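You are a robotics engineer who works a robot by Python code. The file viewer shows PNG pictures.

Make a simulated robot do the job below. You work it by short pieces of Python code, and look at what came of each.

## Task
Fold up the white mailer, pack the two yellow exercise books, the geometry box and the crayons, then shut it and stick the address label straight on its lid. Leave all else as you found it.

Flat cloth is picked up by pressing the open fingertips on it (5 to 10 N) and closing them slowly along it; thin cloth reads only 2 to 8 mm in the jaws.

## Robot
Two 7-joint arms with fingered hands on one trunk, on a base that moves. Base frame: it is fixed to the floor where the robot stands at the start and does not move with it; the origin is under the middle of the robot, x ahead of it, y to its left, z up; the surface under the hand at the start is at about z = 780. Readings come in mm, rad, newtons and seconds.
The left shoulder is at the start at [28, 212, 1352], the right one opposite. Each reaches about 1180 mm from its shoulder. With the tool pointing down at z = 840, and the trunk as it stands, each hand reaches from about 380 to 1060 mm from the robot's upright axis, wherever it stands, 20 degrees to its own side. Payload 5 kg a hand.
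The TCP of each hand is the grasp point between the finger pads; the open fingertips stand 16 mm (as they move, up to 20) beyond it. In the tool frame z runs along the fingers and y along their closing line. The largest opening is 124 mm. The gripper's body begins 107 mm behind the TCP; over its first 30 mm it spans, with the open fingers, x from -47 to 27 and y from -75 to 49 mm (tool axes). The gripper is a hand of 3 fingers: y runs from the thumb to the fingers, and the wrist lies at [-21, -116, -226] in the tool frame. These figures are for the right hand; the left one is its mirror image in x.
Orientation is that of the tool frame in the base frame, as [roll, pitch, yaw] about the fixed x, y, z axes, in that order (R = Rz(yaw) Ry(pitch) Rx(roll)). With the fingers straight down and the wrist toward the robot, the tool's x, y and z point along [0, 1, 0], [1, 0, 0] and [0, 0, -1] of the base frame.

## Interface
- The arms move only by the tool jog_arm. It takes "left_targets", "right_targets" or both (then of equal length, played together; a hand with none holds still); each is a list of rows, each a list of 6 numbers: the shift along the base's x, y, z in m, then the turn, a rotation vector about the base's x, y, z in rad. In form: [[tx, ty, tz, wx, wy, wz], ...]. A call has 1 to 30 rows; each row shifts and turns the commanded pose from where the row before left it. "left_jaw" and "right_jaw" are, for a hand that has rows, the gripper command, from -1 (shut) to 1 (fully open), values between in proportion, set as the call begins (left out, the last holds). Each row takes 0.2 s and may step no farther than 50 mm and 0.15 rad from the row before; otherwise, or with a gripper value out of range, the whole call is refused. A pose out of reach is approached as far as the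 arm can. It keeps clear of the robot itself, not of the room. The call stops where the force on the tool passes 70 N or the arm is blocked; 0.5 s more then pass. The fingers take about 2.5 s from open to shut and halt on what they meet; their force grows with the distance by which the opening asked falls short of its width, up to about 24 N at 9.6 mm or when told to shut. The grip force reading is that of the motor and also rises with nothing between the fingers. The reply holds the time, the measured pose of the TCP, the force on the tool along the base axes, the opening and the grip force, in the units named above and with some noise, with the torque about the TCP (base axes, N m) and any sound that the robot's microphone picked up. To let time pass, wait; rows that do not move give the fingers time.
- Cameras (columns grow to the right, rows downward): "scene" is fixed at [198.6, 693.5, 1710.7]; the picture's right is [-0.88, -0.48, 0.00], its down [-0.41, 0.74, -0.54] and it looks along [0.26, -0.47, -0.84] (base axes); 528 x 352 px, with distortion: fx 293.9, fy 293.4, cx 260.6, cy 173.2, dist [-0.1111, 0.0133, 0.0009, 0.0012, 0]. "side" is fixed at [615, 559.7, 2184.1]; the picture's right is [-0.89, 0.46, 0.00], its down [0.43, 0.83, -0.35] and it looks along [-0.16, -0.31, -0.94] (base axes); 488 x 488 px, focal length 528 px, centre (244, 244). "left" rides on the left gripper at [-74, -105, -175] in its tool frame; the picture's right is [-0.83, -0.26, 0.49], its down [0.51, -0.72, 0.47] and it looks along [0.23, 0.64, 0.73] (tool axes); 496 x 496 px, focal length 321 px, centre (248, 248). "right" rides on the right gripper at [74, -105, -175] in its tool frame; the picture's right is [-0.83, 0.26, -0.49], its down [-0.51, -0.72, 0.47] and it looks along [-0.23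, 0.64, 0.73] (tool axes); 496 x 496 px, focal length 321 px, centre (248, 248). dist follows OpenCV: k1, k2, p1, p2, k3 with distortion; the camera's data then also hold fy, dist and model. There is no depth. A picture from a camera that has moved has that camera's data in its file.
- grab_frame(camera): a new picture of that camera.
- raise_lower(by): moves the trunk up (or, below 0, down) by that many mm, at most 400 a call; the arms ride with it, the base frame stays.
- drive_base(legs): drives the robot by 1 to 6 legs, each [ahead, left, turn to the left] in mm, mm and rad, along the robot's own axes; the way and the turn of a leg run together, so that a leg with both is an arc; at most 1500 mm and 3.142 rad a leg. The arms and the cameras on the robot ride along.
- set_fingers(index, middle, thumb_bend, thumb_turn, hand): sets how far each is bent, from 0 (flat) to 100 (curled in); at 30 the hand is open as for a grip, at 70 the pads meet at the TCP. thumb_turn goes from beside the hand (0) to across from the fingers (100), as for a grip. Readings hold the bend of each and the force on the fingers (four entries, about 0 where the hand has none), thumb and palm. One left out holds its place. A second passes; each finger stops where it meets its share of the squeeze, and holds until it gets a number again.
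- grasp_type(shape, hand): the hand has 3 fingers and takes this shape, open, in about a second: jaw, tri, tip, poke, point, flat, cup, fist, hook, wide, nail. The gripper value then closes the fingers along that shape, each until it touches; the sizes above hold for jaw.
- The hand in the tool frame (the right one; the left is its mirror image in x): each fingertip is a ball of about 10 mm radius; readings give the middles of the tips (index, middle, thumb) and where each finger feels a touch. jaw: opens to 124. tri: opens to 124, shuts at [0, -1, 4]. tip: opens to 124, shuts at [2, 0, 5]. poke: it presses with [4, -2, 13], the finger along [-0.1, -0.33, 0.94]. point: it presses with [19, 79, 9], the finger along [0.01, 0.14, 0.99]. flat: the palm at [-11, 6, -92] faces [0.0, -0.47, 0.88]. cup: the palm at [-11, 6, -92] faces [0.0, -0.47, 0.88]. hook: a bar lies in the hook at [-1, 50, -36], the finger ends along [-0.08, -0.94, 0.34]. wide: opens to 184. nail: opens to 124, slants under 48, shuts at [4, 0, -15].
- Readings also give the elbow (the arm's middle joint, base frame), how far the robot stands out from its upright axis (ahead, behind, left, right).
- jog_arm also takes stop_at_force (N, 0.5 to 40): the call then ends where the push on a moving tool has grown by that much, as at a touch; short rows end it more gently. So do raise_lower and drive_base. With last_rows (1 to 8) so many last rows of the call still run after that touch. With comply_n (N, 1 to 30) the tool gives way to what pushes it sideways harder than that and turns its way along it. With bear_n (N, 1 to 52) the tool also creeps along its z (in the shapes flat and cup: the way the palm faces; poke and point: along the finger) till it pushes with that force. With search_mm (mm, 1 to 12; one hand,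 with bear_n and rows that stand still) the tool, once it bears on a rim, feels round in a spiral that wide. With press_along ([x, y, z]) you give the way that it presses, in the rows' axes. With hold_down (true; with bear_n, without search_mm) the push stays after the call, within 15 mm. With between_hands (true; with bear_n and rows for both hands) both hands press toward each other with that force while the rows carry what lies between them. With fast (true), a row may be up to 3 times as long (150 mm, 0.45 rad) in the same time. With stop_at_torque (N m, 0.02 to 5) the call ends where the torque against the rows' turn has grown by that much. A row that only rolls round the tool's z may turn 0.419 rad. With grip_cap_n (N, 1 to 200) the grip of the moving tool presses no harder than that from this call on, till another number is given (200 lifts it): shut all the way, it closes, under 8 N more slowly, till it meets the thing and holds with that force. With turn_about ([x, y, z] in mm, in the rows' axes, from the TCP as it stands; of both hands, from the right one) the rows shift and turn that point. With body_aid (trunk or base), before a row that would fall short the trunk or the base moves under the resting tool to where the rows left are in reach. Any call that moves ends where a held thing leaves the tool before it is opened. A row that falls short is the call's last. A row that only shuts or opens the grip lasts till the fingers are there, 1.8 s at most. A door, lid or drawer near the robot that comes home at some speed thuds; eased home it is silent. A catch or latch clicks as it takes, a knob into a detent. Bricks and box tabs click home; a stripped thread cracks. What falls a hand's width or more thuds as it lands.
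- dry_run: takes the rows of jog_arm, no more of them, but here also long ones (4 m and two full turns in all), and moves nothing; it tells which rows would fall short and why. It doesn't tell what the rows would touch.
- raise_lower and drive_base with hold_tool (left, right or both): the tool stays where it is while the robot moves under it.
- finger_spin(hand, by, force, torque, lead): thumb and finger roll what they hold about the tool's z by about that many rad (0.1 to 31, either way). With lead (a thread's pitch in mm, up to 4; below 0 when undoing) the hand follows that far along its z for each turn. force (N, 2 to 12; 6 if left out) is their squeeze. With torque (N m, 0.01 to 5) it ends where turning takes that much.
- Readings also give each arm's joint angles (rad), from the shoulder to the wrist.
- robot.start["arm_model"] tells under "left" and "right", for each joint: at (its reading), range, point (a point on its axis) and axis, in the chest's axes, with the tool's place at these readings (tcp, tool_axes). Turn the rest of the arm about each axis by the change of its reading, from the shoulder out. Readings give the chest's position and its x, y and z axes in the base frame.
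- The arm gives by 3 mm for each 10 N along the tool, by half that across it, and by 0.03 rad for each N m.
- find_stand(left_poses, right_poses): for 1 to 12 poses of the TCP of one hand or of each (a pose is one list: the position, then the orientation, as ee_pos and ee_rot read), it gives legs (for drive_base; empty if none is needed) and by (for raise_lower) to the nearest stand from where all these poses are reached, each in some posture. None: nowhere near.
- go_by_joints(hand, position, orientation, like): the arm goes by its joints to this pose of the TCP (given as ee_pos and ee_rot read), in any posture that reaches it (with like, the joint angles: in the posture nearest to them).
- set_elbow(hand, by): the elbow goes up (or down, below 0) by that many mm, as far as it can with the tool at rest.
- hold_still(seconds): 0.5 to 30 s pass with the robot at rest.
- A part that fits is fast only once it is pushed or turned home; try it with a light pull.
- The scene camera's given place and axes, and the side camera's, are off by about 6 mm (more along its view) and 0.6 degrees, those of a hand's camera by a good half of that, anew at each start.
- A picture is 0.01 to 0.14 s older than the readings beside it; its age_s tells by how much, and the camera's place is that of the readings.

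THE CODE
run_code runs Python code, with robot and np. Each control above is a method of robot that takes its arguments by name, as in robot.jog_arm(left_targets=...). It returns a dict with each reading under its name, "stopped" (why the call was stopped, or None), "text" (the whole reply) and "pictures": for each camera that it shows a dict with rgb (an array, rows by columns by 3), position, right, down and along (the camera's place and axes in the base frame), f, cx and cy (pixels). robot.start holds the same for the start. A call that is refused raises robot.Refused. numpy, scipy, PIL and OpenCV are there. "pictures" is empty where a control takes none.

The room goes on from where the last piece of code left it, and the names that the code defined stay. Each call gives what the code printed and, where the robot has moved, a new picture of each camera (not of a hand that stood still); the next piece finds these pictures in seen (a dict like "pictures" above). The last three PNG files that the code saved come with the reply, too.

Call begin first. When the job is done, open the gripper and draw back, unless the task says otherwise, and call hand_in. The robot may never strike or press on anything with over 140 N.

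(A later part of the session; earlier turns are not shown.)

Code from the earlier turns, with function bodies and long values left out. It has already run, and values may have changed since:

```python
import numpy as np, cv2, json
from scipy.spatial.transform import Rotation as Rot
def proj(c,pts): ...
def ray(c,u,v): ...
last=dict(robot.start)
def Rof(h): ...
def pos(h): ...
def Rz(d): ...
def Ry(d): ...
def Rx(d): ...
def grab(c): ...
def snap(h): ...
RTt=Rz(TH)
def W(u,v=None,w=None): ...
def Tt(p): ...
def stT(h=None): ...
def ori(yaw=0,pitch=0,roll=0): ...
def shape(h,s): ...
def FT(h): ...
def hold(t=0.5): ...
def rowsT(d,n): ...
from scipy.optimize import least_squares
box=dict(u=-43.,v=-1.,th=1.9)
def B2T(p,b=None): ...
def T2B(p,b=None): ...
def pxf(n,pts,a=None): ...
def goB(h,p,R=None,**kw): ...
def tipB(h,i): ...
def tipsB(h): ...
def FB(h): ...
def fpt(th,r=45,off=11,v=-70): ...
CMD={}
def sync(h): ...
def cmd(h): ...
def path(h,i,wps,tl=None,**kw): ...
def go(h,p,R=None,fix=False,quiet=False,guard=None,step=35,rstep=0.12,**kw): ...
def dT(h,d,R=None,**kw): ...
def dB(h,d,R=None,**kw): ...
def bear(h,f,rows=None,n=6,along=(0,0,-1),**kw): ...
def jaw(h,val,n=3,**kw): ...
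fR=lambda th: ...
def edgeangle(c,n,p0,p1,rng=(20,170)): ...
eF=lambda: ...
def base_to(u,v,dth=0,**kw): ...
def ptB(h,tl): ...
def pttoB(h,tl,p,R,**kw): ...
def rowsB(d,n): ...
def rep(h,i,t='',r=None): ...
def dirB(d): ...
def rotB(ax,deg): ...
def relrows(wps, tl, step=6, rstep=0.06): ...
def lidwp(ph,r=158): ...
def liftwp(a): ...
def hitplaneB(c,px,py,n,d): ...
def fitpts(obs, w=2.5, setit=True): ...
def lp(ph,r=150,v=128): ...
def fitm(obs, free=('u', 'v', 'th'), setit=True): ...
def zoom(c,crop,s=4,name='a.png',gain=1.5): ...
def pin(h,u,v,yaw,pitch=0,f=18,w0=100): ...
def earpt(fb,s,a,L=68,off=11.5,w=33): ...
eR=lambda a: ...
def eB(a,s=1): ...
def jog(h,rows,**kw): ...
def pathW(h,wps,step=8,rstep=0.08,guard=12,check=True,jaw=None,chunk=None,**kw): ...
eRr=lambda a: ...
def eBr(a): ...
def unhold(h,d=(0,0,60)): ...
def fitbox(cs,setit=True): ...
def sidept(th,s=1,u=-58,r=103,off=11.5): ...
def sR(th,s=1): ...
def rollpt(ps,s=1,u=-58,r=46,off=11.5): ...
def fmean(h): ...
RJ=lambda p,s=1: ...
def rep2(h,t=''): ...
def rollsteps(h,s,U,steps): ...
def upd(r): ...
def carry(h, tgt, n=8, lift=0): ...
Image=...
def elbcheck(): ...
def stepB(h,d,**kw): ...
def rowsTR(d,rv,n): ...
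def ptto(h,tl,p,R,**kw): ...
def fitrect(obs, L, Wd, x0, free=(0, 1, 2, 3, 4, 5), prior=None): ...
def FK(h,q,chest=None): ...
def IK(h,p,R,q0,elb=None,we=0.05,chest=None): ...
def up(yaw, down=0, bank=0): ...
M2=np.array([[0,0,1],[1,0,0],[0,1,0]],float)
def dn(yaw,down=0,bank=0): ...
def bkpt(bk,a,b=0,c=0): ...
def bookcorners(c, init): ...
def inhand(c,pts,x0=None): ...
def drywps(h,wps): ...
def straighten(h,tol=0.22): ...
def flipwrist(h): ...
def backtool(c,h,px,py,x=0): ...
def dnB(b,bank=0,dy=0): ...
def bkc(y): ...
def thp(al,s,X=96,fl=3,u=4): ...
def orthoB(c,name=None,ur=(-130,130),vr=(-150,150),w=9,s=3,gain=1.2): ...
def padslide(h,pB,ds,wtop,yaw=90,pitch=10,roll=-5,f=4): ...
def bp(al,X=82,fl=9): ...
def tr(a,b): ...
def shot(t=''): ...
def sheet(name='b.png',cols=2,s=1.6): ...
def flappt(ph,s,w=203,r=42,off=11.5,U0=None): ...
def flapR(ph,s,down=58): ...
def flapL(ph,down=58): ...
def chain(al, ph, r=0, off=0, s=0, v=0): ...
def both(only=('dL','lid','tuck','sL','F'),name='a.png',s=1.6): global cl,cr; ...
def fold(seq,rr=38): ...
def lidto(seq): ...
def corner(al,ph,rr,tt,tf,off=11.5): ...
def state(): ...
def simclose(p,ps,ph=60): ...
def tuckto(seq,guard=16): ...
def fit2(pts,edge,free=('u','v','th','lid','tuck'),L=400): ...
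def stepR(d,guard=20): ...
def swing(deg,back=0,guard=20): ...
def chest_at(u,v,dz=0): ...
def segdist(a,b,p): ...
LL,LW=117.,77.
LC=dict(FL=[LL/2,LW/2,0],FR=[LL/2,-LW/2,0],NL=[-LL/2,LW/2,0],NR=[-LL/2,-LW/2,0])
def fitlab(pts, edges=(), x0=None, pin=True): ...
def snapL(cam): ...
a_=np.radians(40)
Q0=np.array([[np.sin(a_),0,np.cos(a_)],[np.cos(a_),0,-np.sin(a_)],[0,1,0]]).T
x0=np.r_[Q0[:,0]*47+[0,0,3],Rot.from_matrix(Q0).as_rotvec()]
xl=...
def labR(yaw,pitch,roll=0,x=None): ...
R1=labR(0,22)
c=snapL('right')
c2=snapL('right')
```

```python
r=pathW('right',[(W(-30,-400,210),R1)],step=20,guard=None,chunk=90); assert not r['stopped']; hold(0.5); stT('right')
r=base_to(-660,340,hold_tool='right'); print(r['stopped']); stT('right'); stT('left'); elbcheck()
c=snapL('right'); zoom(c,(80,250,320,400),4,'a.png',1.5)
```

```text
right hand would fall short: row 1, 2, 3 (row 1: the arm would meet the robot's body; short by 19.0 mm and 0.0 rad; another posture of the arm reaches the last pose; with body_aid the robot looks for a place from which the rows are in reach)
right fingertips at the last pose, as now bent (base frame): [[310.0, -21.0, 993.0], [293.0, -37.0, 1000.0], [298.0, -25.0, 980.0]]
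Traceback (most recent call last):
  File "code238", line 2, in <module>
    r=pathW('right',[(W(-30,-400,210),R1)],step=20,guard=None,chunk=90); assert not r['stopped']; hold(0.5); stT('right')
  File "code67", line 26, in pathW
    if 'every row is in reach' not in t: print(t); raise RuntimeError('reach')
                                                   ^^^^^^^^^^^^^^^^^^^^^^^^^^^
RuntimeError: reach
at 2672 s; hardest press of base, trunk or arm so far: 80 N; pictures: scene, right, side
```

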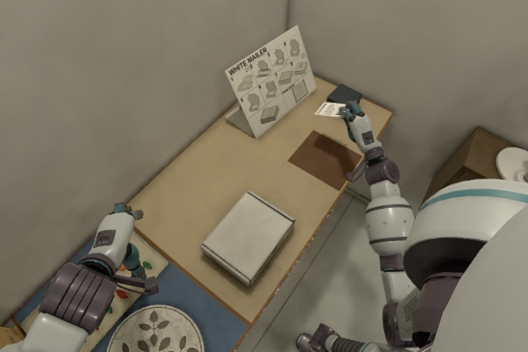

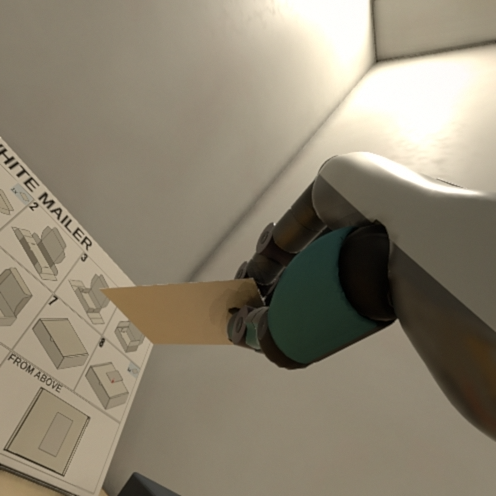

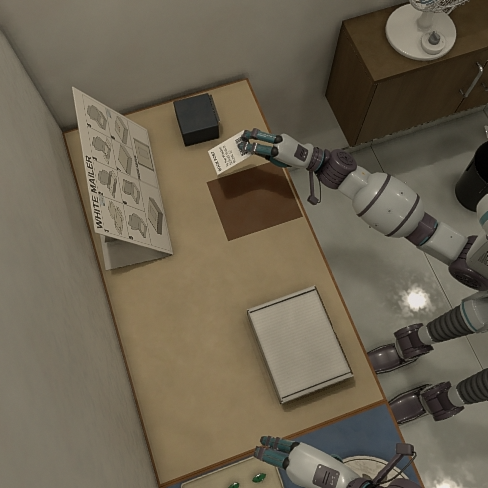

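```python
hold(0.5); stT('right')
r=base_to(-660,330,hold_tool='right'); print(r['stopped']); stT('right'); stT('left'); elbcheck()
r=upd(robot.set_elbow(hand='right',by=100)); print(r['stopped']); hold(0.5); CMD.clear(); stT('right'); elbcheck()
c=snapL('right'); zoom(c,(80,250,320,400),4,'a.png',1.5)
print(drywps('right',[(W(-30,-200,210),R1),(W(-30,30,200),labR(0,26)),(W(-35,30,115),labR(0,30))]))
```

```text
right T [ -26.5 -459.   206.3] z [ 0.74 -0.63 -0.23] y [0.31 0.02 0.95] F [-0.2  0.4 -0.3] w 0.2 ff [5.9, 2.4, 0.0, 0.1, 8.5, 0.0] elb [-503.   18.   95.] q [ 0.04 -0.08  0.97  1.98 -0.88  0.4   0.9 ] stop None
base [-661.5  328.2    0. ] 0.7 None [671.0, 260.0, 668.0, 827.0]
None
right T [ -25.3 -457.3  208.2] z [ 0.75 -0.63 -0.23] y [0.31 0.02 0.95] F [ 0.6  0.7 -0.1] w 0.2 ff [5.9, 2.8, 0.0, 0.1, 8.6, 0.0] elb [-520.    7.  113.] q [ 0.43  0.18  0.89  1.49 -0.92  0.39  0.77] stop None
left T [-76.2 398.3 300. ] z [ 0.13 -0.11 -0.99] y [ 0.75 -0.64  0.17] F [0.5 0.4 0.3] w 123.7 ff [0.1, 0.1, 0.1, 0.0, 0.0, 0.0] elb [-349.  924.  504.] q [ 1.61  0.98 -1.48  2.26  0.91 -0.91  0.74] stop None
None
right T [ -25.3 -457.3  208.2] z [ 0.74 -0.63 -0.23] y [0.31 0.02 0.95] F [-0.1 -0.1  0.2] w 0.2 ff [5.9, 2.8, 0.1, 0.0, 8.8, 0.1] elb [-309.   99.  207.] q [ 0.97 -0.02  1.54  1.49 -1.76  1.    0.98] stop None
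7
right hand would fall short: row 6, 7 (row 6: the arm would meet the robot's body; short by 76.0 mm and 0.035 rad; another posture of the arm reaches the last pose; with body_aid the robot looks for a place from which the rows are in reach)
right fingertips at the last pose, as now bent (base frame): [[357.0, 408.0, 895.0], [342.0, 392.0, 905.0], [344.0, 404.0, 885.0]]
at 2681 s; hardest press of base, trunk or arm so far: 80 N; pictures: scene, left, side, a.png
```

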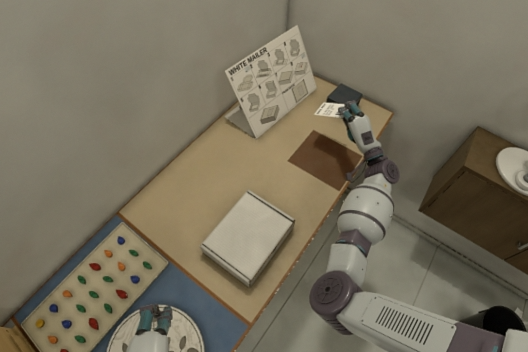

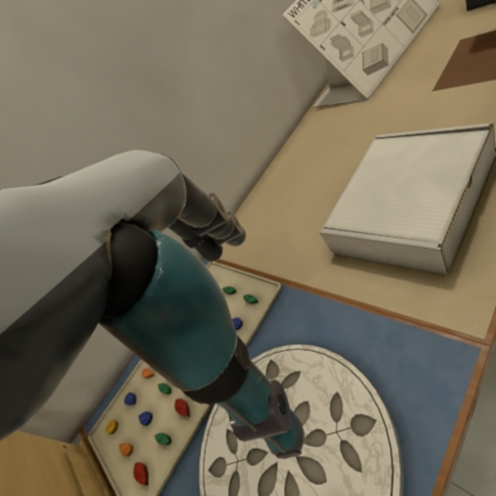

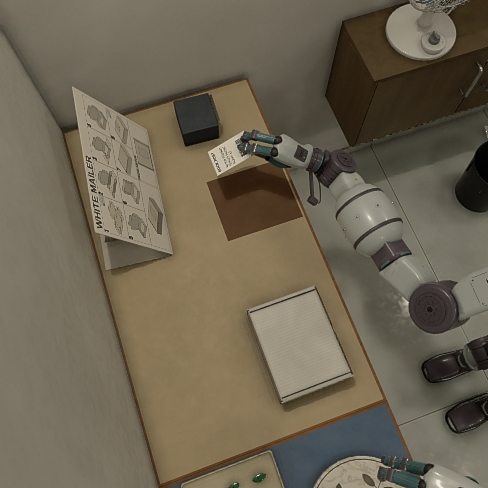

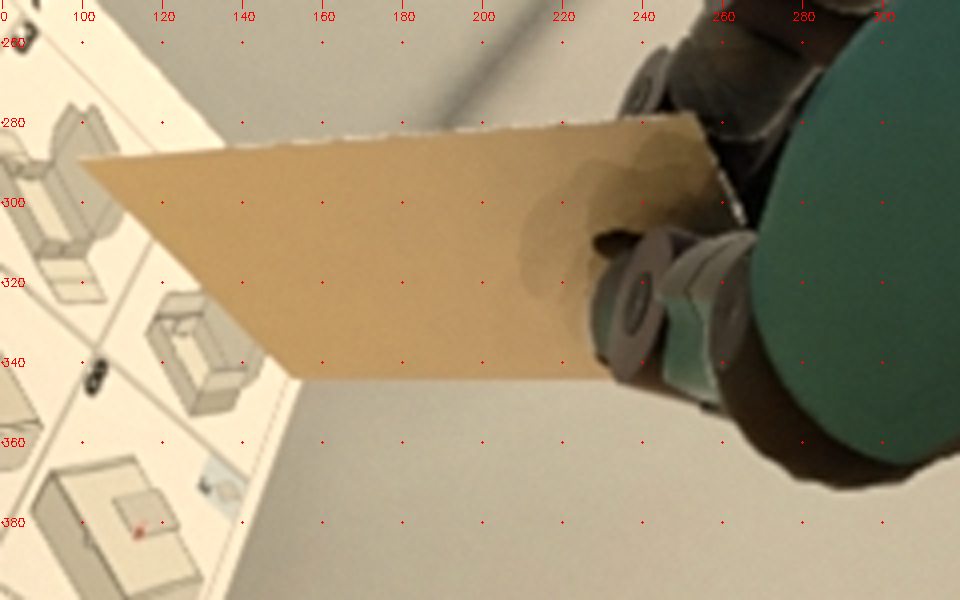

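```python
for e in [(-600,50,90),(-620,-100,140),(-560,-200,250)]:
    for q0 in [[0.2,0.5,-0.3,1.9,1.0,0.8,-0.8],[0.2,0.5,-0.3,1.9,-1.5,-0.8,1.8]]:
        q,i=IK('right',W(-30,30,113),labR(0,30),np.array(q0),elb=np.array(e)); print(e,q.round(2),i)
qn=np.array(last['right_joint angles'])
for e in [(-600,-50,100),(-680,-150,180)]:
    qt,i=IK('right',W(-25,-400,230),R1,np.array([0.1,0.4,0.5,1.6,0.3,0.4,-0.2]),elb=np.array(e)); print(qt.round(2),i)
    for f in np.linspace(0,1,5):
        a,b,pts=FK('right',qn+(qt-qn)*f); print('  ',round(f,2),'tcp',Tt(a).round(0),'elb',Tt(pts[3]).round(0),'rot',np.degrees(Rot.from_matrix(b@R1.T).magnitude()).round(0))
```

```text
(-600, 50, 90) [ 0.07  0.21 -0.24  1.86  1.4   0.84 -1.71] {'err': 0.2, 'rerr': 0.0, 'elbow': array([-677.,   29.,   98.]), 'wrist': array([-251.,  153.,   90.])}
(-600, 50, 90) [ 0.07  0.21 -0.24  1.86 -1.74 -0.84  1.43] {'err': 0.2, 'rerr': 0.0, 'elbow': array([-677.,   29.,   98.]), 'wrist': array([-251.,  153.,   90.])}
(-620, -100, 140) [ 0.2   0.51 -0.55  1.86  1.65  1.19 -1.73] {'err': 0.0, 'rerr': 0.0, 'elbow': array([-615.,  -97.,  139.]), 'wrist': array([-252.,  152.,   90.])}
(-620, -100, 140) [ 0.2   0.51 -0.55  1.86 -1.49 -1.19  1.41] {'err': 0.0, 'rerr': 0.0, 'elbow': array([-615.,  -97.,  139.]), 'wrist': array([-252.,  153.,   90.])}
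(-560, -200, 250) [ 0.48  0.74 -0.99  1.86  1.87  1.54 -1.66] {'err': 0.1, 'rerr': 0.0, 'elbow': array([-519., -181.,  208.]), 'wrist': array([-252.,  152.,   90.])}
(-560, -200, 250) [ 0.48  0.74 -0.99  1.86 -1.27 -1.54  1.48] {'err': 0.1, 'rerr': 0.0, 'elbow': array([-519., -181.,  208.]), 'wrist': array([-252.,  152.,   90.])}
[ 0.22  0.3   0.61  1.65  0.29  0.18 -0.26] {'err': 0.0, 'rerr': 0.0, 'elbow': array([-609.,  -39.,  114.]), 'wrist': array([-241., -277.,  176.])}
   0.0 tcp [ -26. -457.  207.] elb [-310.  100.  206.] rot 0.0
   0.25 tcp [ -80. -501.  310.] elb [-377.   62.  161.] rot 19.0
   0.5 tcp [ -96. -501.  357.] elb [-451.   26.  130.] rot 26.0
   0.75 tcp [ -69. -473.  332.] elb [-530.   -7.  114.] rot 19.0
   1.0 tcp [ -25. -400.  230.] elb [-609.  -39.  114.] rot 0.0
[ 0.05  0.59  0.35  1.65  1.35  0.46 -1.04] {'err': 0.0, 'rerr': 0.0, 'elbow': array([-668., -156.,  176.]), 'wrist': array([-241., -277.,  176.])}
   0.0 tcp [ -26. -457.  207.] elb [-310.  100.  206.] rot 0.0
   0.25 tcp [-107. -505.  387.] elb [-394.   28.  157.] rot 32.0
   0.5 tcp [-134. -495.  465.] elb [-488.  -39.  135.] rot 43.0
   0.75 tcp [ -84. -474.  415.] elb [-582. -101.  143.] rot 30.0
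   1.0 tcp [ -25. -400.  230.] elb [-668. -156.  176.] rot 0.0
at 2681 s; hardest press of base, trunk or arm so far: 80 N; pictures: none, as the robot has not moved
```

```python
r=upd(robot.set_elbow(hand='right',by=-150)); print(r['stopped']); hold(0.5); CMD.clear(); stT('right'); elbcheck()
print(drywps('right',[(W(0,-380,215),labR(35,22)),(W(20,-150,215),labR(50,22))]))
```

```text
None
right T [ -25.2 -457.6  208.5] z [ 0.74 -0.63 -0.23] y [0.31 0.02 0.95] F [-0.  -0.4 -0.3] w 0.2 ff [5.7, 2.5, 0.0, 0.0, 8.1, 0.0] elb [-509.   13.  111.] q [ 0.45  0.16  0.92  1.49 -1.    0.42  0.82] stop None
5
every row is in reach
right fingertips at the last pose, as now bent (base frame): [[382.0, 231.0, 996.0], [385.0, 208.0, 1004.0], [379.0, 219.0, 984.0]]
at 2684 s; hardest press of base, trunk or arm so far: 80 N; pictures: scene, side
```

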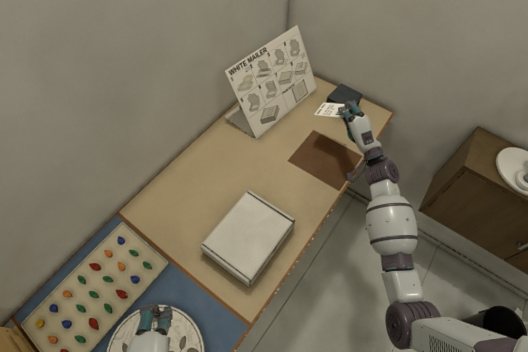

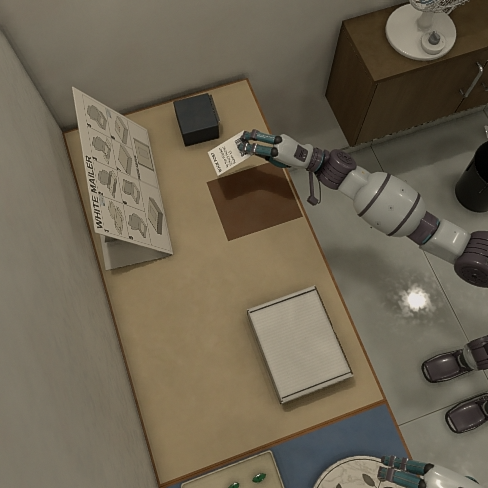

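```python
r=pathW('right',[(W(0,-380,215),labR(35,22)),(W(20,-150,215),labR(50,22))],step=20,rstep=0.08,guard=None,chunk=140); assert not r['stopped']; hold(0.5); stT('right')
print(drywps('right',[(W(0,0,215),labR(45,22)),(W(-30,30,200),labR(0,28)),(W(-30,30,113),labR(0,30))]))
```

```text
right T [  19.1 -150.9  214.7] z [ 0.96  0.16 -0.23] y [0.19 0.26 0.95] F [ 1.1 -0.3 -0.2] w 0.2 ff [5.4, 2.6, 0.0, 0.0, 8.2, 0.0] elb [-606.  -39.  114.] q [ 0.22  0.3   0.51  1.64 -0.91  0.76  1.19] stop None
6
every row is in reach
right fingertips at the last pose, as now bent (base frame): [[362.0, 408.0, 894.0], [348.0, 392.0, 901.0], [350.0, 404.0, 882.0]]
at 2690 s; hardest press of base, trunk or arm so far: 80 N; pictures: scene, right, side
```

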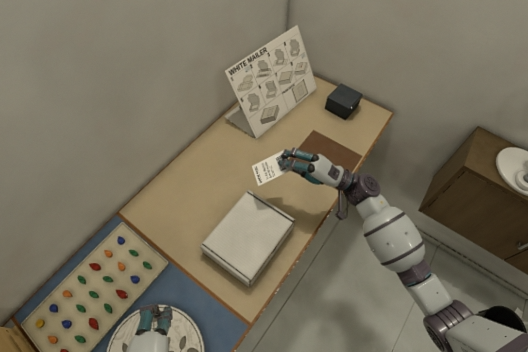

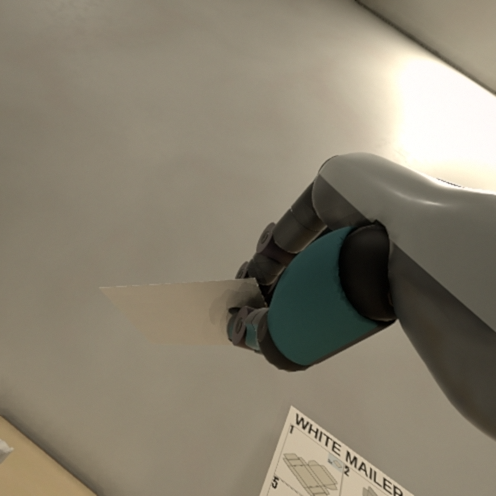

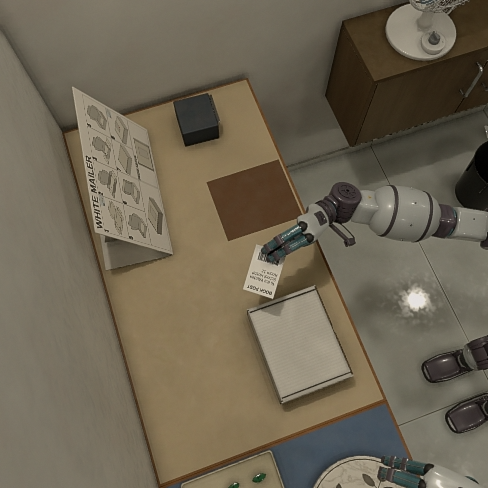

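```python
r=upd(robot.set_elbow(hand='right',by=70)); print(r['stopped']); hold(0.5); CMD.pop('right',None); stT('right'); elbcheck()
shape('left','point'); hold(1.5); CMD.pop('left',None)
Rp=ori(-85,5)
r=path('left',0,[([60,200,260],ori(-65,8)),([85,-20,170],Rp)],guard=None,step=30); assert not r['stopped']; hold(0.7); stT('left')
cl=snap('left'); zoom(cl,(200,100,496,496),2.8,'a.png',1.1)
```

```text
None
right T [  19.4 -151.8  215.6] z [ 0.96  0.17 -0.23] y [0.18 0.25 0.95] F [-0.4  0.6  0.6] w 0.2 ff [5.4, 2.6, 0.1, 0.0, 8.0, 0.0] elb [-648. -168.  182.] q [ 0.09  0.62  0.22  1.64 -0.17  0.56  0.67] stop None
left T [106.8 103.9 167.6] z [ 0.01 -0.09 -1.  ] y [ 0.09 -0.99  0.09] F [ 0.3 -0.3  0.3] w 0.1 ff [0.0, 0.0, 0.0, 0.1, 0.0, 0.1] elb [-174.  573.  433.] q [ 1.53  0.12 -1.48  1.07  1.76 -0.88 -0.74] stop None
at 2702 s; hardest press of base, trunk or arm so far: 80 N; pictures: scene, left, side, a.png
```

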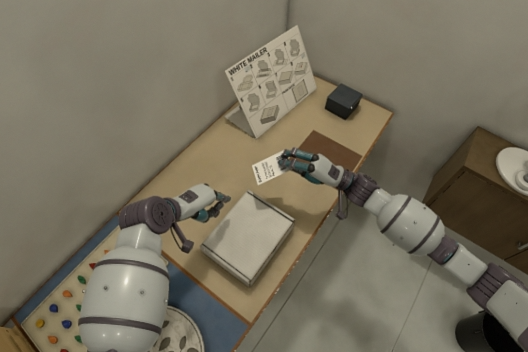

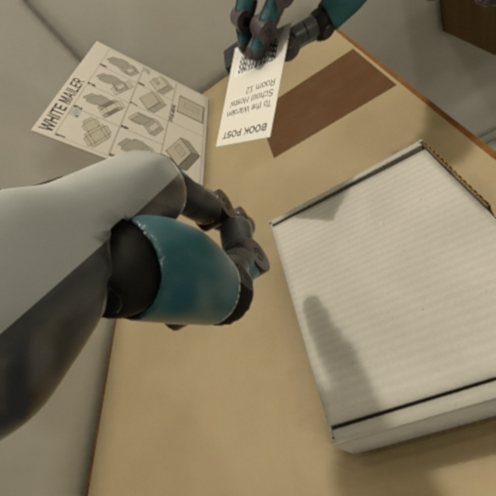

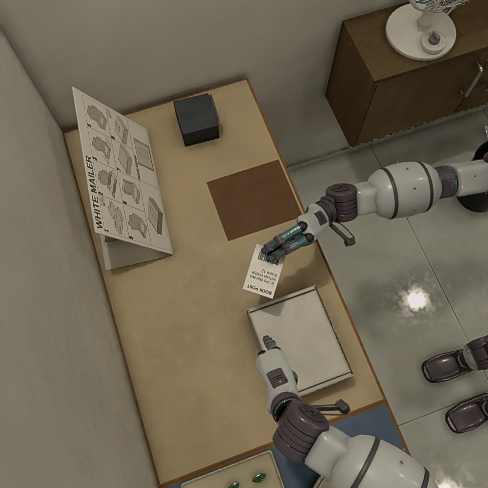

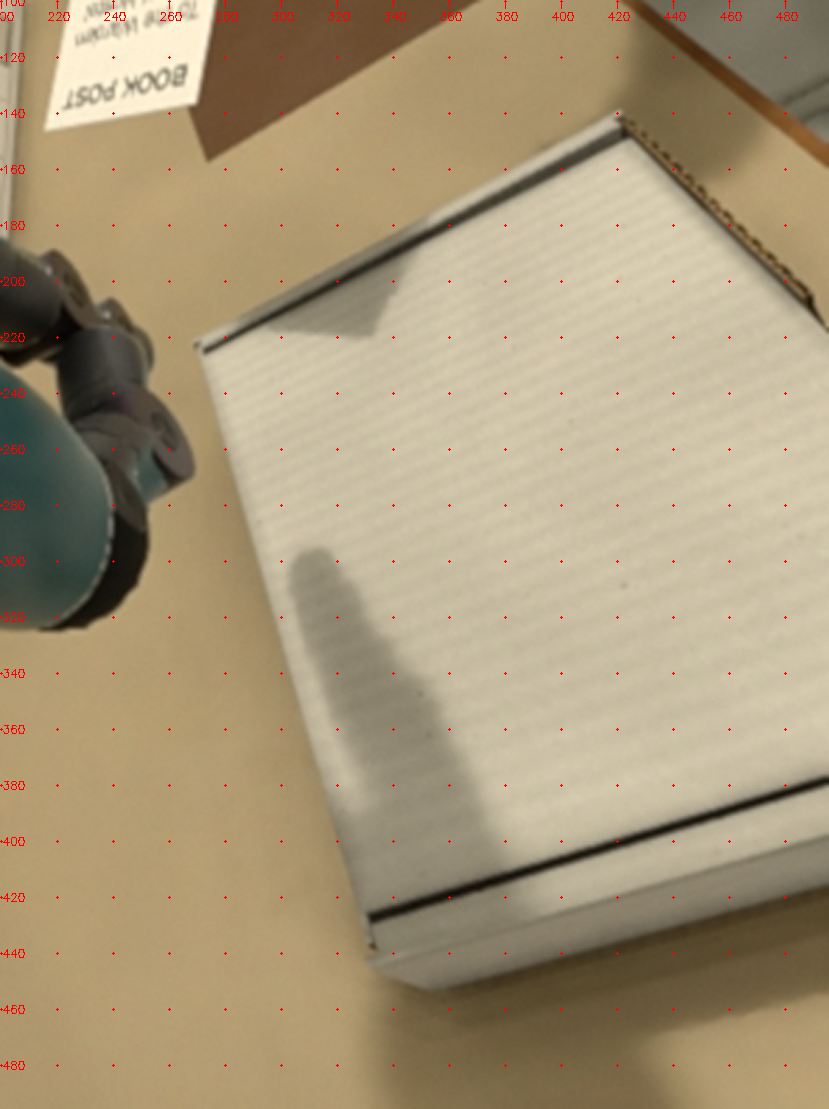

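```python
obs=[(cl,269,222,'oR',(96.5,-186.5),0),(cl,421,139,'oR',(-96.5,-186.5),0),(cl,331.5,443,'oL',(96.5,186.5),0),(cl,354,453.5,'base',(96.5,123.5),0)]
fitm(obs)
r=dB('left',[25,0,10],guard=None)
r=pathW('right',[(W(-40,-20,205),labR(35,24)),(W(B2T([-40,-20,185])),labR(box['th'],28))],step=15,rstep=0.06,guard=None,chunk=140); assert not r['stopped']; hold(0.5); stT('right')
r=goB('right',[-38,-20,148],labR(box['th'],30),guard=3,fix=True); assert not r['stopped']
cl=snapL('left'); cr=snapL('right')
zoom(cl,(230,80,496,400),3.4,'a.png',1.1); zoom(cr,(80,250,320,400),4,'b.png',1.5)
```

```text
fit {'u': 7.6, 'v': 46.4, 'th': 0.0} res [-1.6 -0.8  0.4 -1.7 -1.6  0.9  1.7 -0.2]
left T [131.2 103.6 176.4] z [ 0.01 -0.09 -1.  ] y [ 0.08 -0.99  0.09] F [ 0.2 -0.1  0. ] w 0.1 ff [0.1, 0.0, 0.0, 0.0, 0.1, 0.0] elb [-172.  550.  440.] q [ 1.55  0.08 -1.46  0.96  1.81 -0.92 -0.82] stop None
right T [-35.1  28.2 183.8] z [ 0.72 -0.63 -0.31] y [0.41 0.03 0.91] F [0.  0.6 0.6] w 0.3 ff [5.8, 2.8, 0.0, 0.0, 8.4, 0.0] elb [-683.   62.   94.] q [ 0.05  0.13 -0.15  2.    1.44  0.73 -1.83] stop None
right T [-29.5  26.1 148.9] z [ 0.7  -0.63 -0.33] y [0.44 0.03 0.9 ] F [-0.2 -0.   0. ] w 0.3 ff [5.5, 2.8, 0.1, 0.1, 8.4, 0.0] elb [-675.   13.  102.] q [ 0.07  0.24 -0.24  1.94  1.5   0.84 -1.82] stop None
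at 2716 s; hardest press of base, trunk or arm so far: 80 N; pictures: scene, right, left, side, a.png, b.png
```

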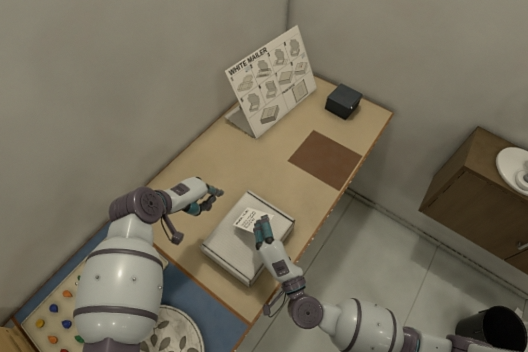

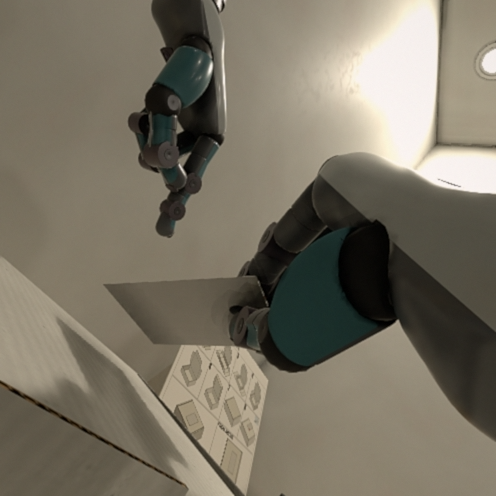

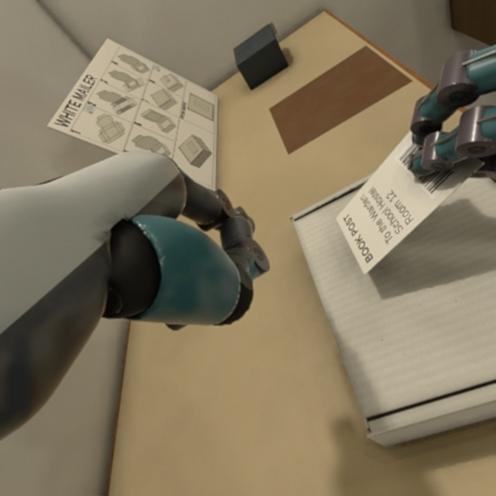

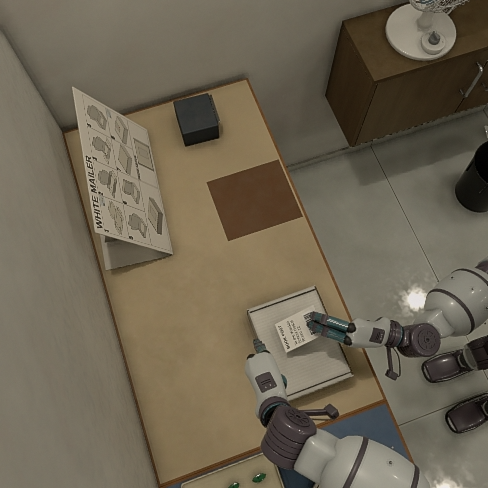

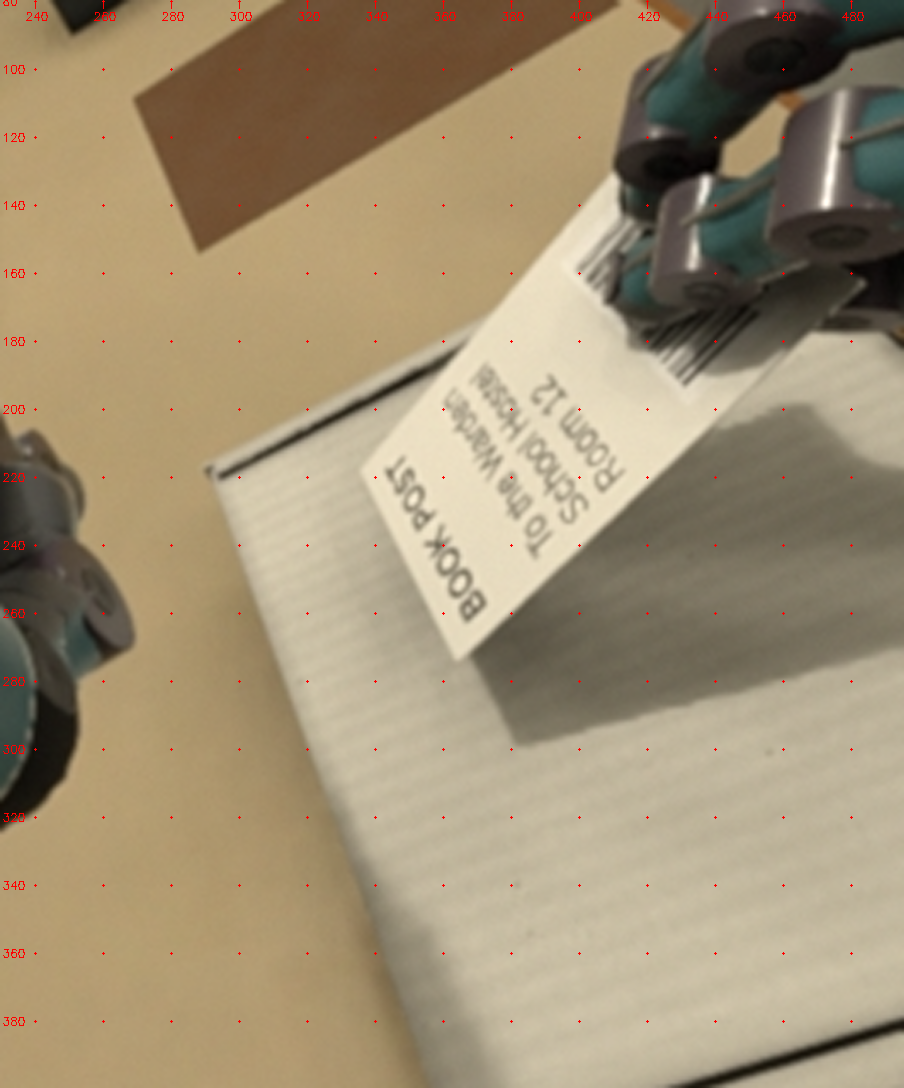

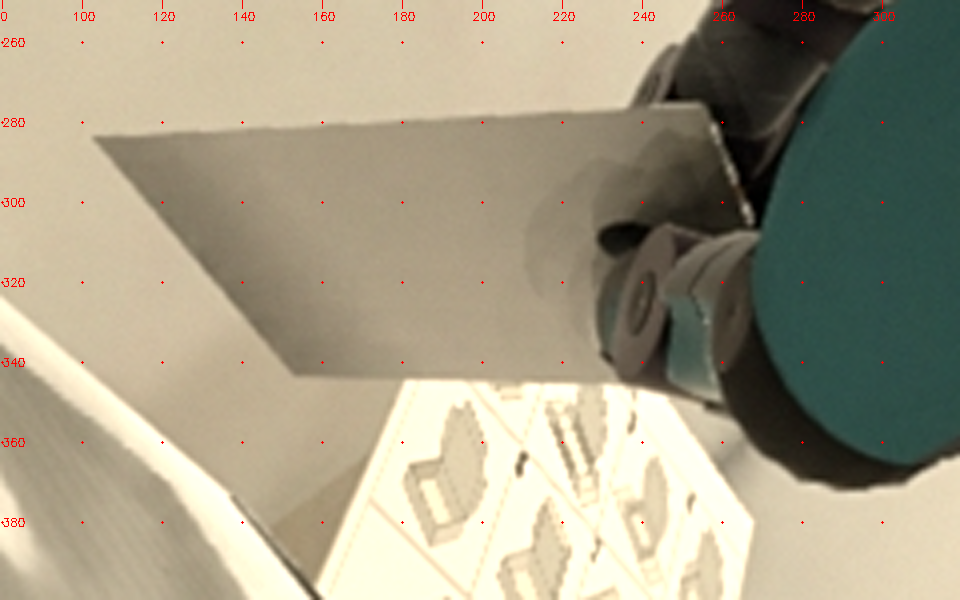

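```python
def labB(x=None):
    x=xl if x is None else x; Q=Rot.from_rotvec(x[3:]).as_matrix()
    return {n:T2B(Tt(pos('right')+Rof('right')@(x[:3]+Q@np.array(q,float)))).round(1) for n,q in LC.items()}
pr=[(cr,'FL',102.5,283.7),(cr,'FR',153.5,343.3),(cr,'NL',254.5,275.3)]; er=[(cr,'FR','NR',231,345),(cr,'NL','NR',267.5,306)]
pl_=[(cl,'FR',335.5,218),(cl,'FL',364,274),(cl,'NL',484.5,163)]; el=[(cl,'FR','NR',410,131)]
x1=fitlab(pr,er,xl); print(labB(x1))
x2=fitlab(pl_,el,xl); print(labB(x2))
xl=fitlab(pr+pl_,er+el,xl); print(labB())
zoom(cl,(330,380,450,470),6,'a.png',1.1)
print(proj(cl,W(B2T(pxf('oR',[96.5,-186.5,0])))),proj(cl,W(B2T(pxf('oL',[96.5,186.5,0])))))
```

```text
res [-0.7 -0.2  0.5 -0.2 -0.   0.1 -0.8  0.2 -0.9] centre [27.4 -2.7 36.1] axis [ 0.643 -0.061  0.764] normal [-0.006  0.996  0.085] pinch in label [-42.6  -0.   -1.2]
label T ypr [ 1.  29.9  2.4] centre T [ 10.   24.5 126.5]
{'FL': array([53.2, 17.4, 98.7]), 'FR': array([ 52.9, -59.5,  95.9]), 'NL': array([-48.3,  15.7, 157. ]), 'NR': array([-48.6, -61.3, 154.2])}
res [ 0.8 -0.8 -0.9  1.6  0.2 -0.4  0.9  1.2] centre [24.3 -7.2 31.8] axis [ 0.624 -0.113  0.773] normal [0.02  0.992 0.128] pinch in label [-37.7  -1.1   1.7]
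label T ypr [-0.4 32.8  2.1] centre T [  3.2  24.7 124.7]
{'FL': array([45.8, 16.4, 94.2]), 'FR': array([ 43.6, -60.6,  91.8]), 'NL': array([-52.5,  17.2, 157.6]), 'NR': array([-54.7, -59.7, 155.2])}
res [-1.5  1.1  1.3  1.5  3.2 -0.1 -3.4  1.5 -3.6  4.1  1.3  1.9 -1.9  3.2  0.6  0.9] centre [27.  -5.  31.6] axis [ 0.64  -0.068  0.766] normal [0.003 0.996 0.087] pinch in label [-39.1  -2.6   1.2]
label T ypr [ 0.8 30.3  2. ] centre T [  5.5  26.9 125.9]
{'FL': array([48.6, 19.7, 97.6]), 'FR': array([ 48.2, -57.3,  95.3]), 'NL': array([-52.5,  18.4, 156.5]), 'NR': array([-52.8, -58.6, 154.3])}
[287.34652286 216.89353784] [364.61229681 437.12014597]
at 2716 s; hardest press of base, trunk or arm so far: 80 N; pictures: a.png
```

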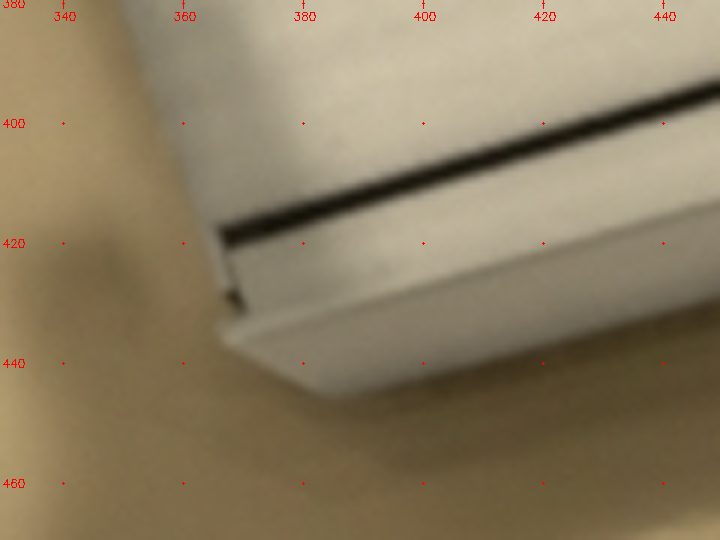

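```python
def labpose(far,yaw,pitch,roll=0):
    R=labR(box['th']+yaw,pitch,roll); Q=Rot.from_rotvec(xl[3:]).as_matrix()
    return W(B2T(far))-R@(xl[:3]+Q@np.array([LL/2,0,0])),R
p,R=labpose([60,-19.5,70.5],0.6,29)
r=go('right',p,R,guard=2.5,step=6,fix=True); assert not r['stopped']; print(labB(),last['right_finger forces'])
cl=snapL('left'); cr=snapL('right')
zoom(cl,(270,130,496,400),4,'a.png',1.1); zoom(cr,(40,230,300,420),4,'b.png',1.3)
```

```text
right T [-19.1  25.1 121.6] z [ 0.72 -0.63 -0.29] y [0.42 0.06 0.91] F [ 0.8 -0.1 -0.3] w 0.3 ff [5.5, 2.9, 0.1, 0.1, 8.5, 0.0] elb [-665.    4.  102.] q [ 0.1   0.26 -0.27  1.84  1.4   0.87 -1.69] stop None
{'FL': array([59.4, 18.7, 71.2]), 'FR': array([ 60.5, -58.3,  71.2]), 'NL': array([-43. ,  17.3, 127.7]), 'NR': array([-42. , -59.7, 127.7])} [5.5, 2.9, 0.1, 0.1, 8.5, 0.0]
at 2719 s; hardest press of base, trunk or arm so far: 80 N; pictures: scene, right, side, a.png, b.png
```

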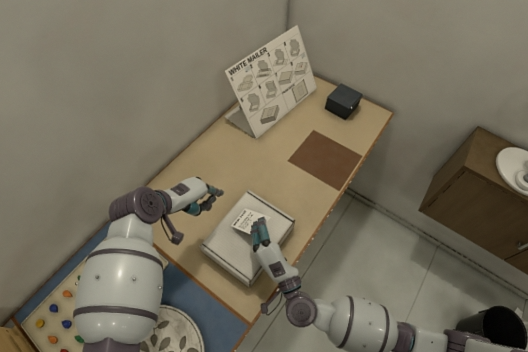

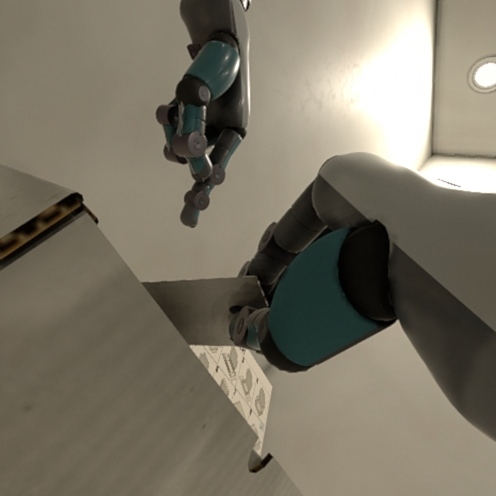

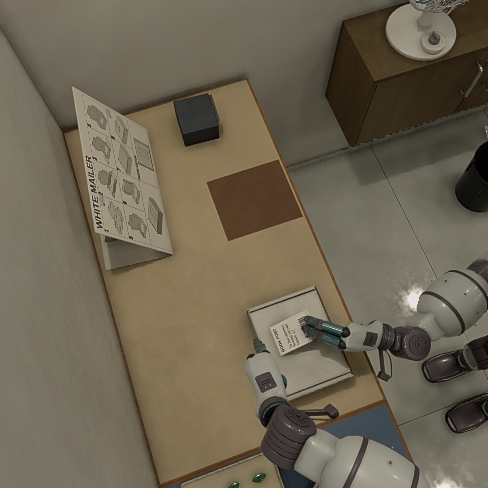

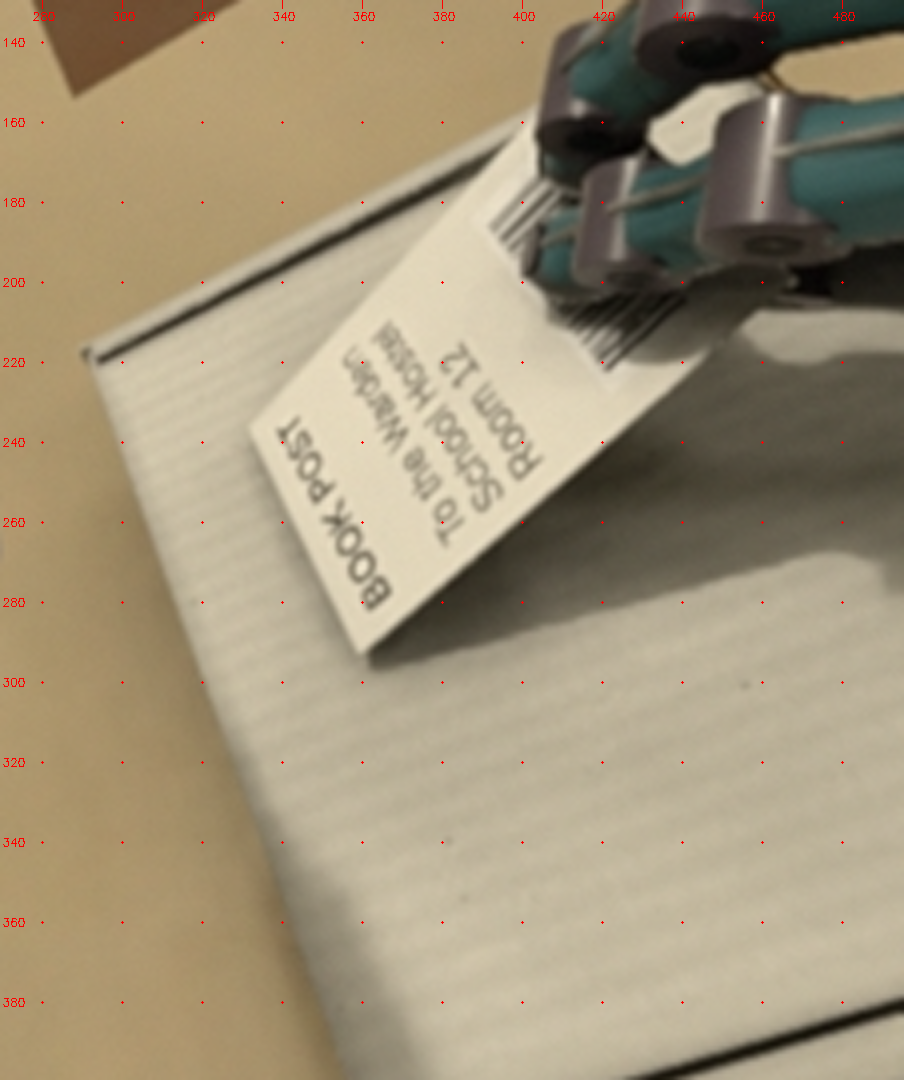

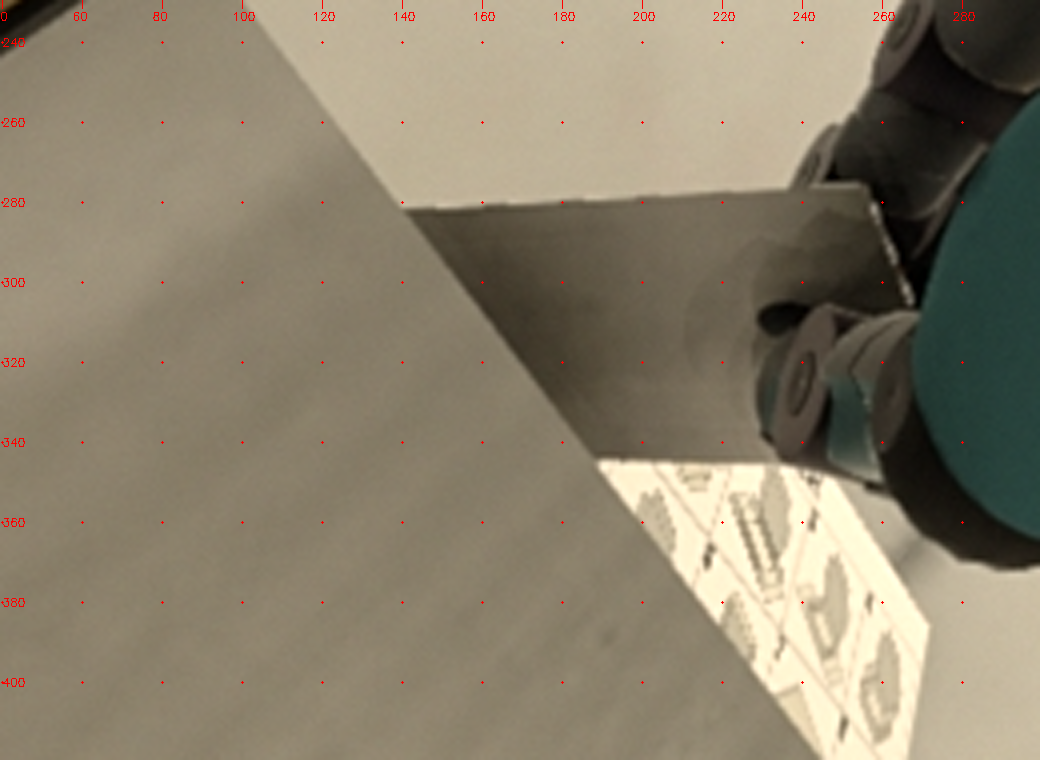

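```python
def onB(c,px,py,w):
    o,d=ray(c,px,py); t=(780+w-o[2])/d[2]; return T2B(Tt(o+t*d)).round(1)
print('cam',T2B(Tt(cr['position'])).round(0))
print('FL',onB(cl,359.8,293.3,69),'FR',onB(cl,331.7,236.3,69))
print('back edge',onB(cl,293,223,65.5),onB(cl,322,300,65.5),onB(cl,356,395,65.5),'corners',onB(cl,290,217,65.5),onB(cl,366,435,65.5))
print('gapL',onB(cl,367,419,65),onB(cl,495,381,65),'gapR',onB(cl,294,219.5,65),onB(cl,396,165.5,65))
```

```text
cam [-156.  140.   54.]
FL [56.1 16.2 69. ] FR [ 57.3 -60.   69. ]
back edge [  92.5 -109.6   65.5] [91.5  4.7 65.5] [92.  94.9 65.5] corners [  93.5 -121.6   65.5] [ 95.1 122.4  65.5]
gapL [ 90.5 112.7  65. ] [  1.2 113.4  65. ] gapR [  90.  -114.7   65. ] [ -38.1 -114.5   65. ]
at 2719 s; hardest press of base, trunk or arm so far: 80 N; pictures: none, as the robot has not moved
```

```python
p,R=labpose([58.5,-18.5,65.5],-0.4,29)
r=go('right',p,R,guard=2.5,step=3,fix=True); assert not r['stopped']; print(labB(),last['right_finger forces'])
r=path('left',0,[([70,-21,135],Rp),([50,-21,100],Rp)],guard=3,step=20); assert not r['stopped']; hold(0.5); print(tipsB('left'))
cl=snapL('left'); zoom(cl,(200,60,496,420),3,'a.png',1.1)
```

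```text
right T [-20.4  28.3 115.3] z [ 0.71 -0.64 -0.29] y [0.42 0.05 0.9 ] F [-0.6  0.1  0.2] w 0.3 ff [5.5, 2.8, 0.0, 0.0, 8.4, 0.0] elb [-662.   10.  102.] q [ 0.1   0.25 -0.27  1.83  1.39  0.89 -1.69] stop None
{'FL': array([58.9, 20.2, 64.7]), 'FR': array([ 58.4, -56.8,  64.8]), 'NL': array([-43.4,  20.9, 121.4]), 'NR': array([-44. , -56.1, 121.4])} [5.5, 2.8, 0.0, 0.0, 8.4, 0.0]
[[ 50.5 -20.4  99.5]
 [ 75.2  69.3 163.7]
 [ 42.3  17.7 131.8]]
at 2726 s; hardest press of base, trunk or arm so far: 80 N; pictures: scene, right, left, side, a.png
```

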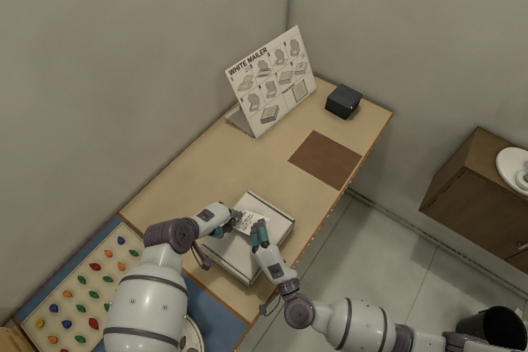

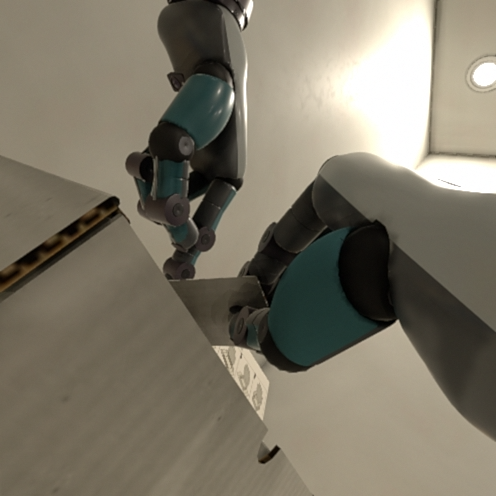

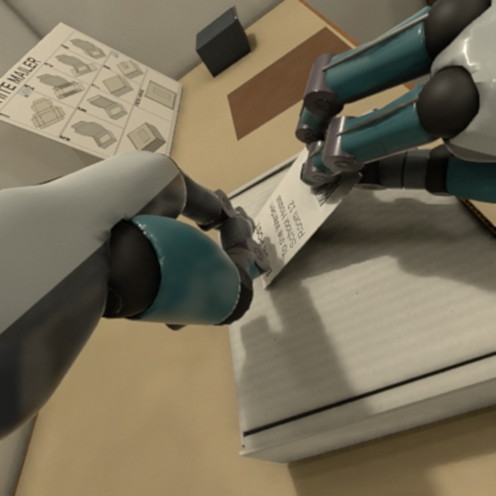

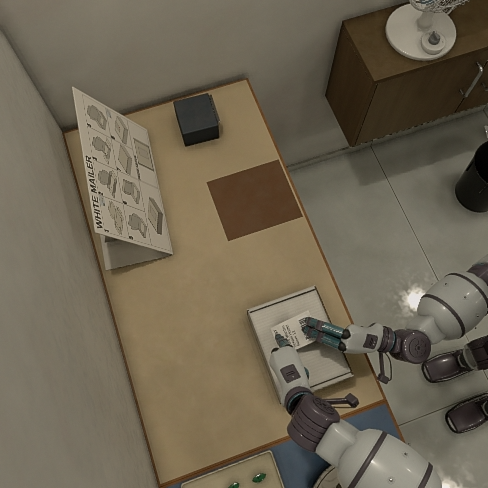

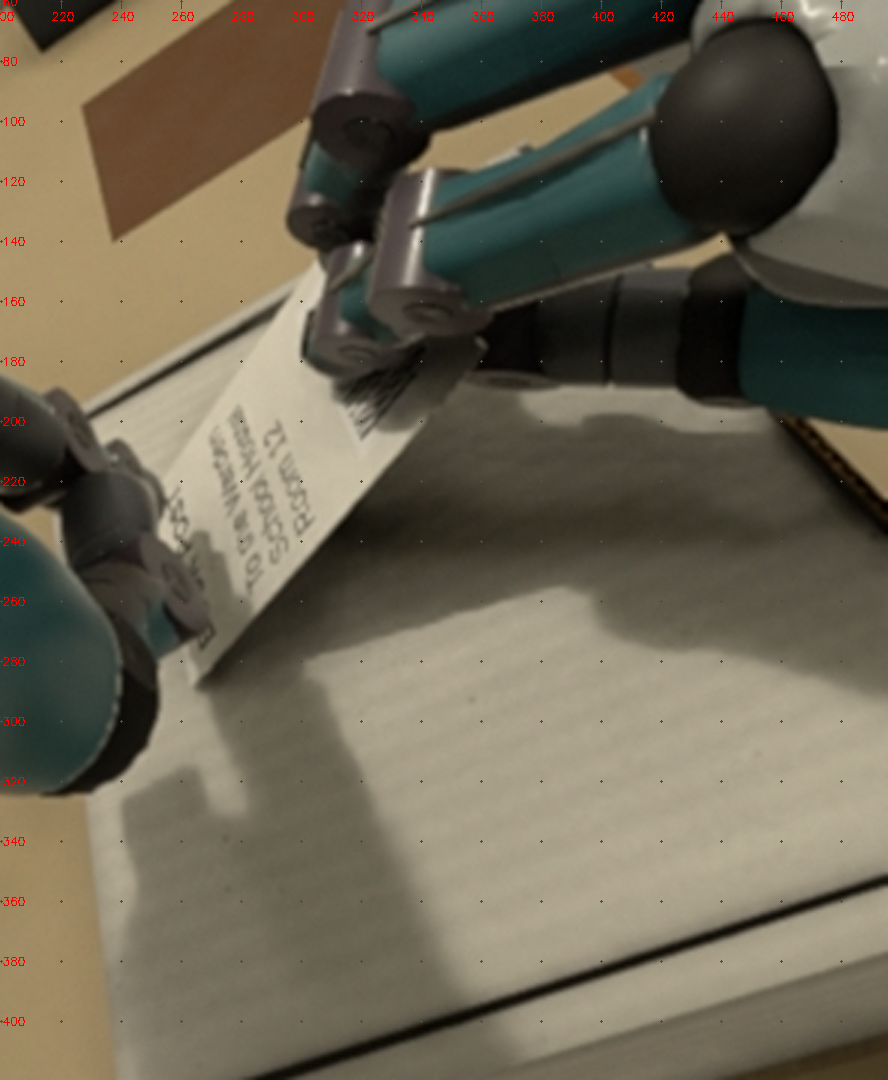

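```python
r=path('left',0,[([48.5,-20.5,88],Rp)],guard=2,step=4); hold(0.5); print(tipB('left',0).round(1),r['stopped'])
r=bear('left',2.5,n=12,hold_down=True); print(r['stopped'],tipB('left',0).round(1),FB('left').round(1),last['left_finger forces'],last['left_touch'],'| R',FB('right').round(1),last['right_finger forces'])
print([l for l in r['text'].split('\n') if 'heard' in l or 'pressing' in l])
cl=snapL('left'); zoom(cl,(200,60,496,420),3,'a.png',1.1)
```

```text
[ 48.  -20.2  88. ] None
None [ 46.5 -25.1  82. ] [ 0.6 -0.1  0.7] [0.8, 0.0, 0.0, 0.1, 0.0, 0.0] [[-25.5, 81.9, 6.8], None, None] | R [-0.  -0.4 -0.4] [5.2, 3.3, 0.0, 0.1, 8.6, 0.1]
['left_still pressing with: 2.5']
at 2731 s; hardest press of base, trunk or arm so far: 80 N; pictures: scene, left, side, a.png
```

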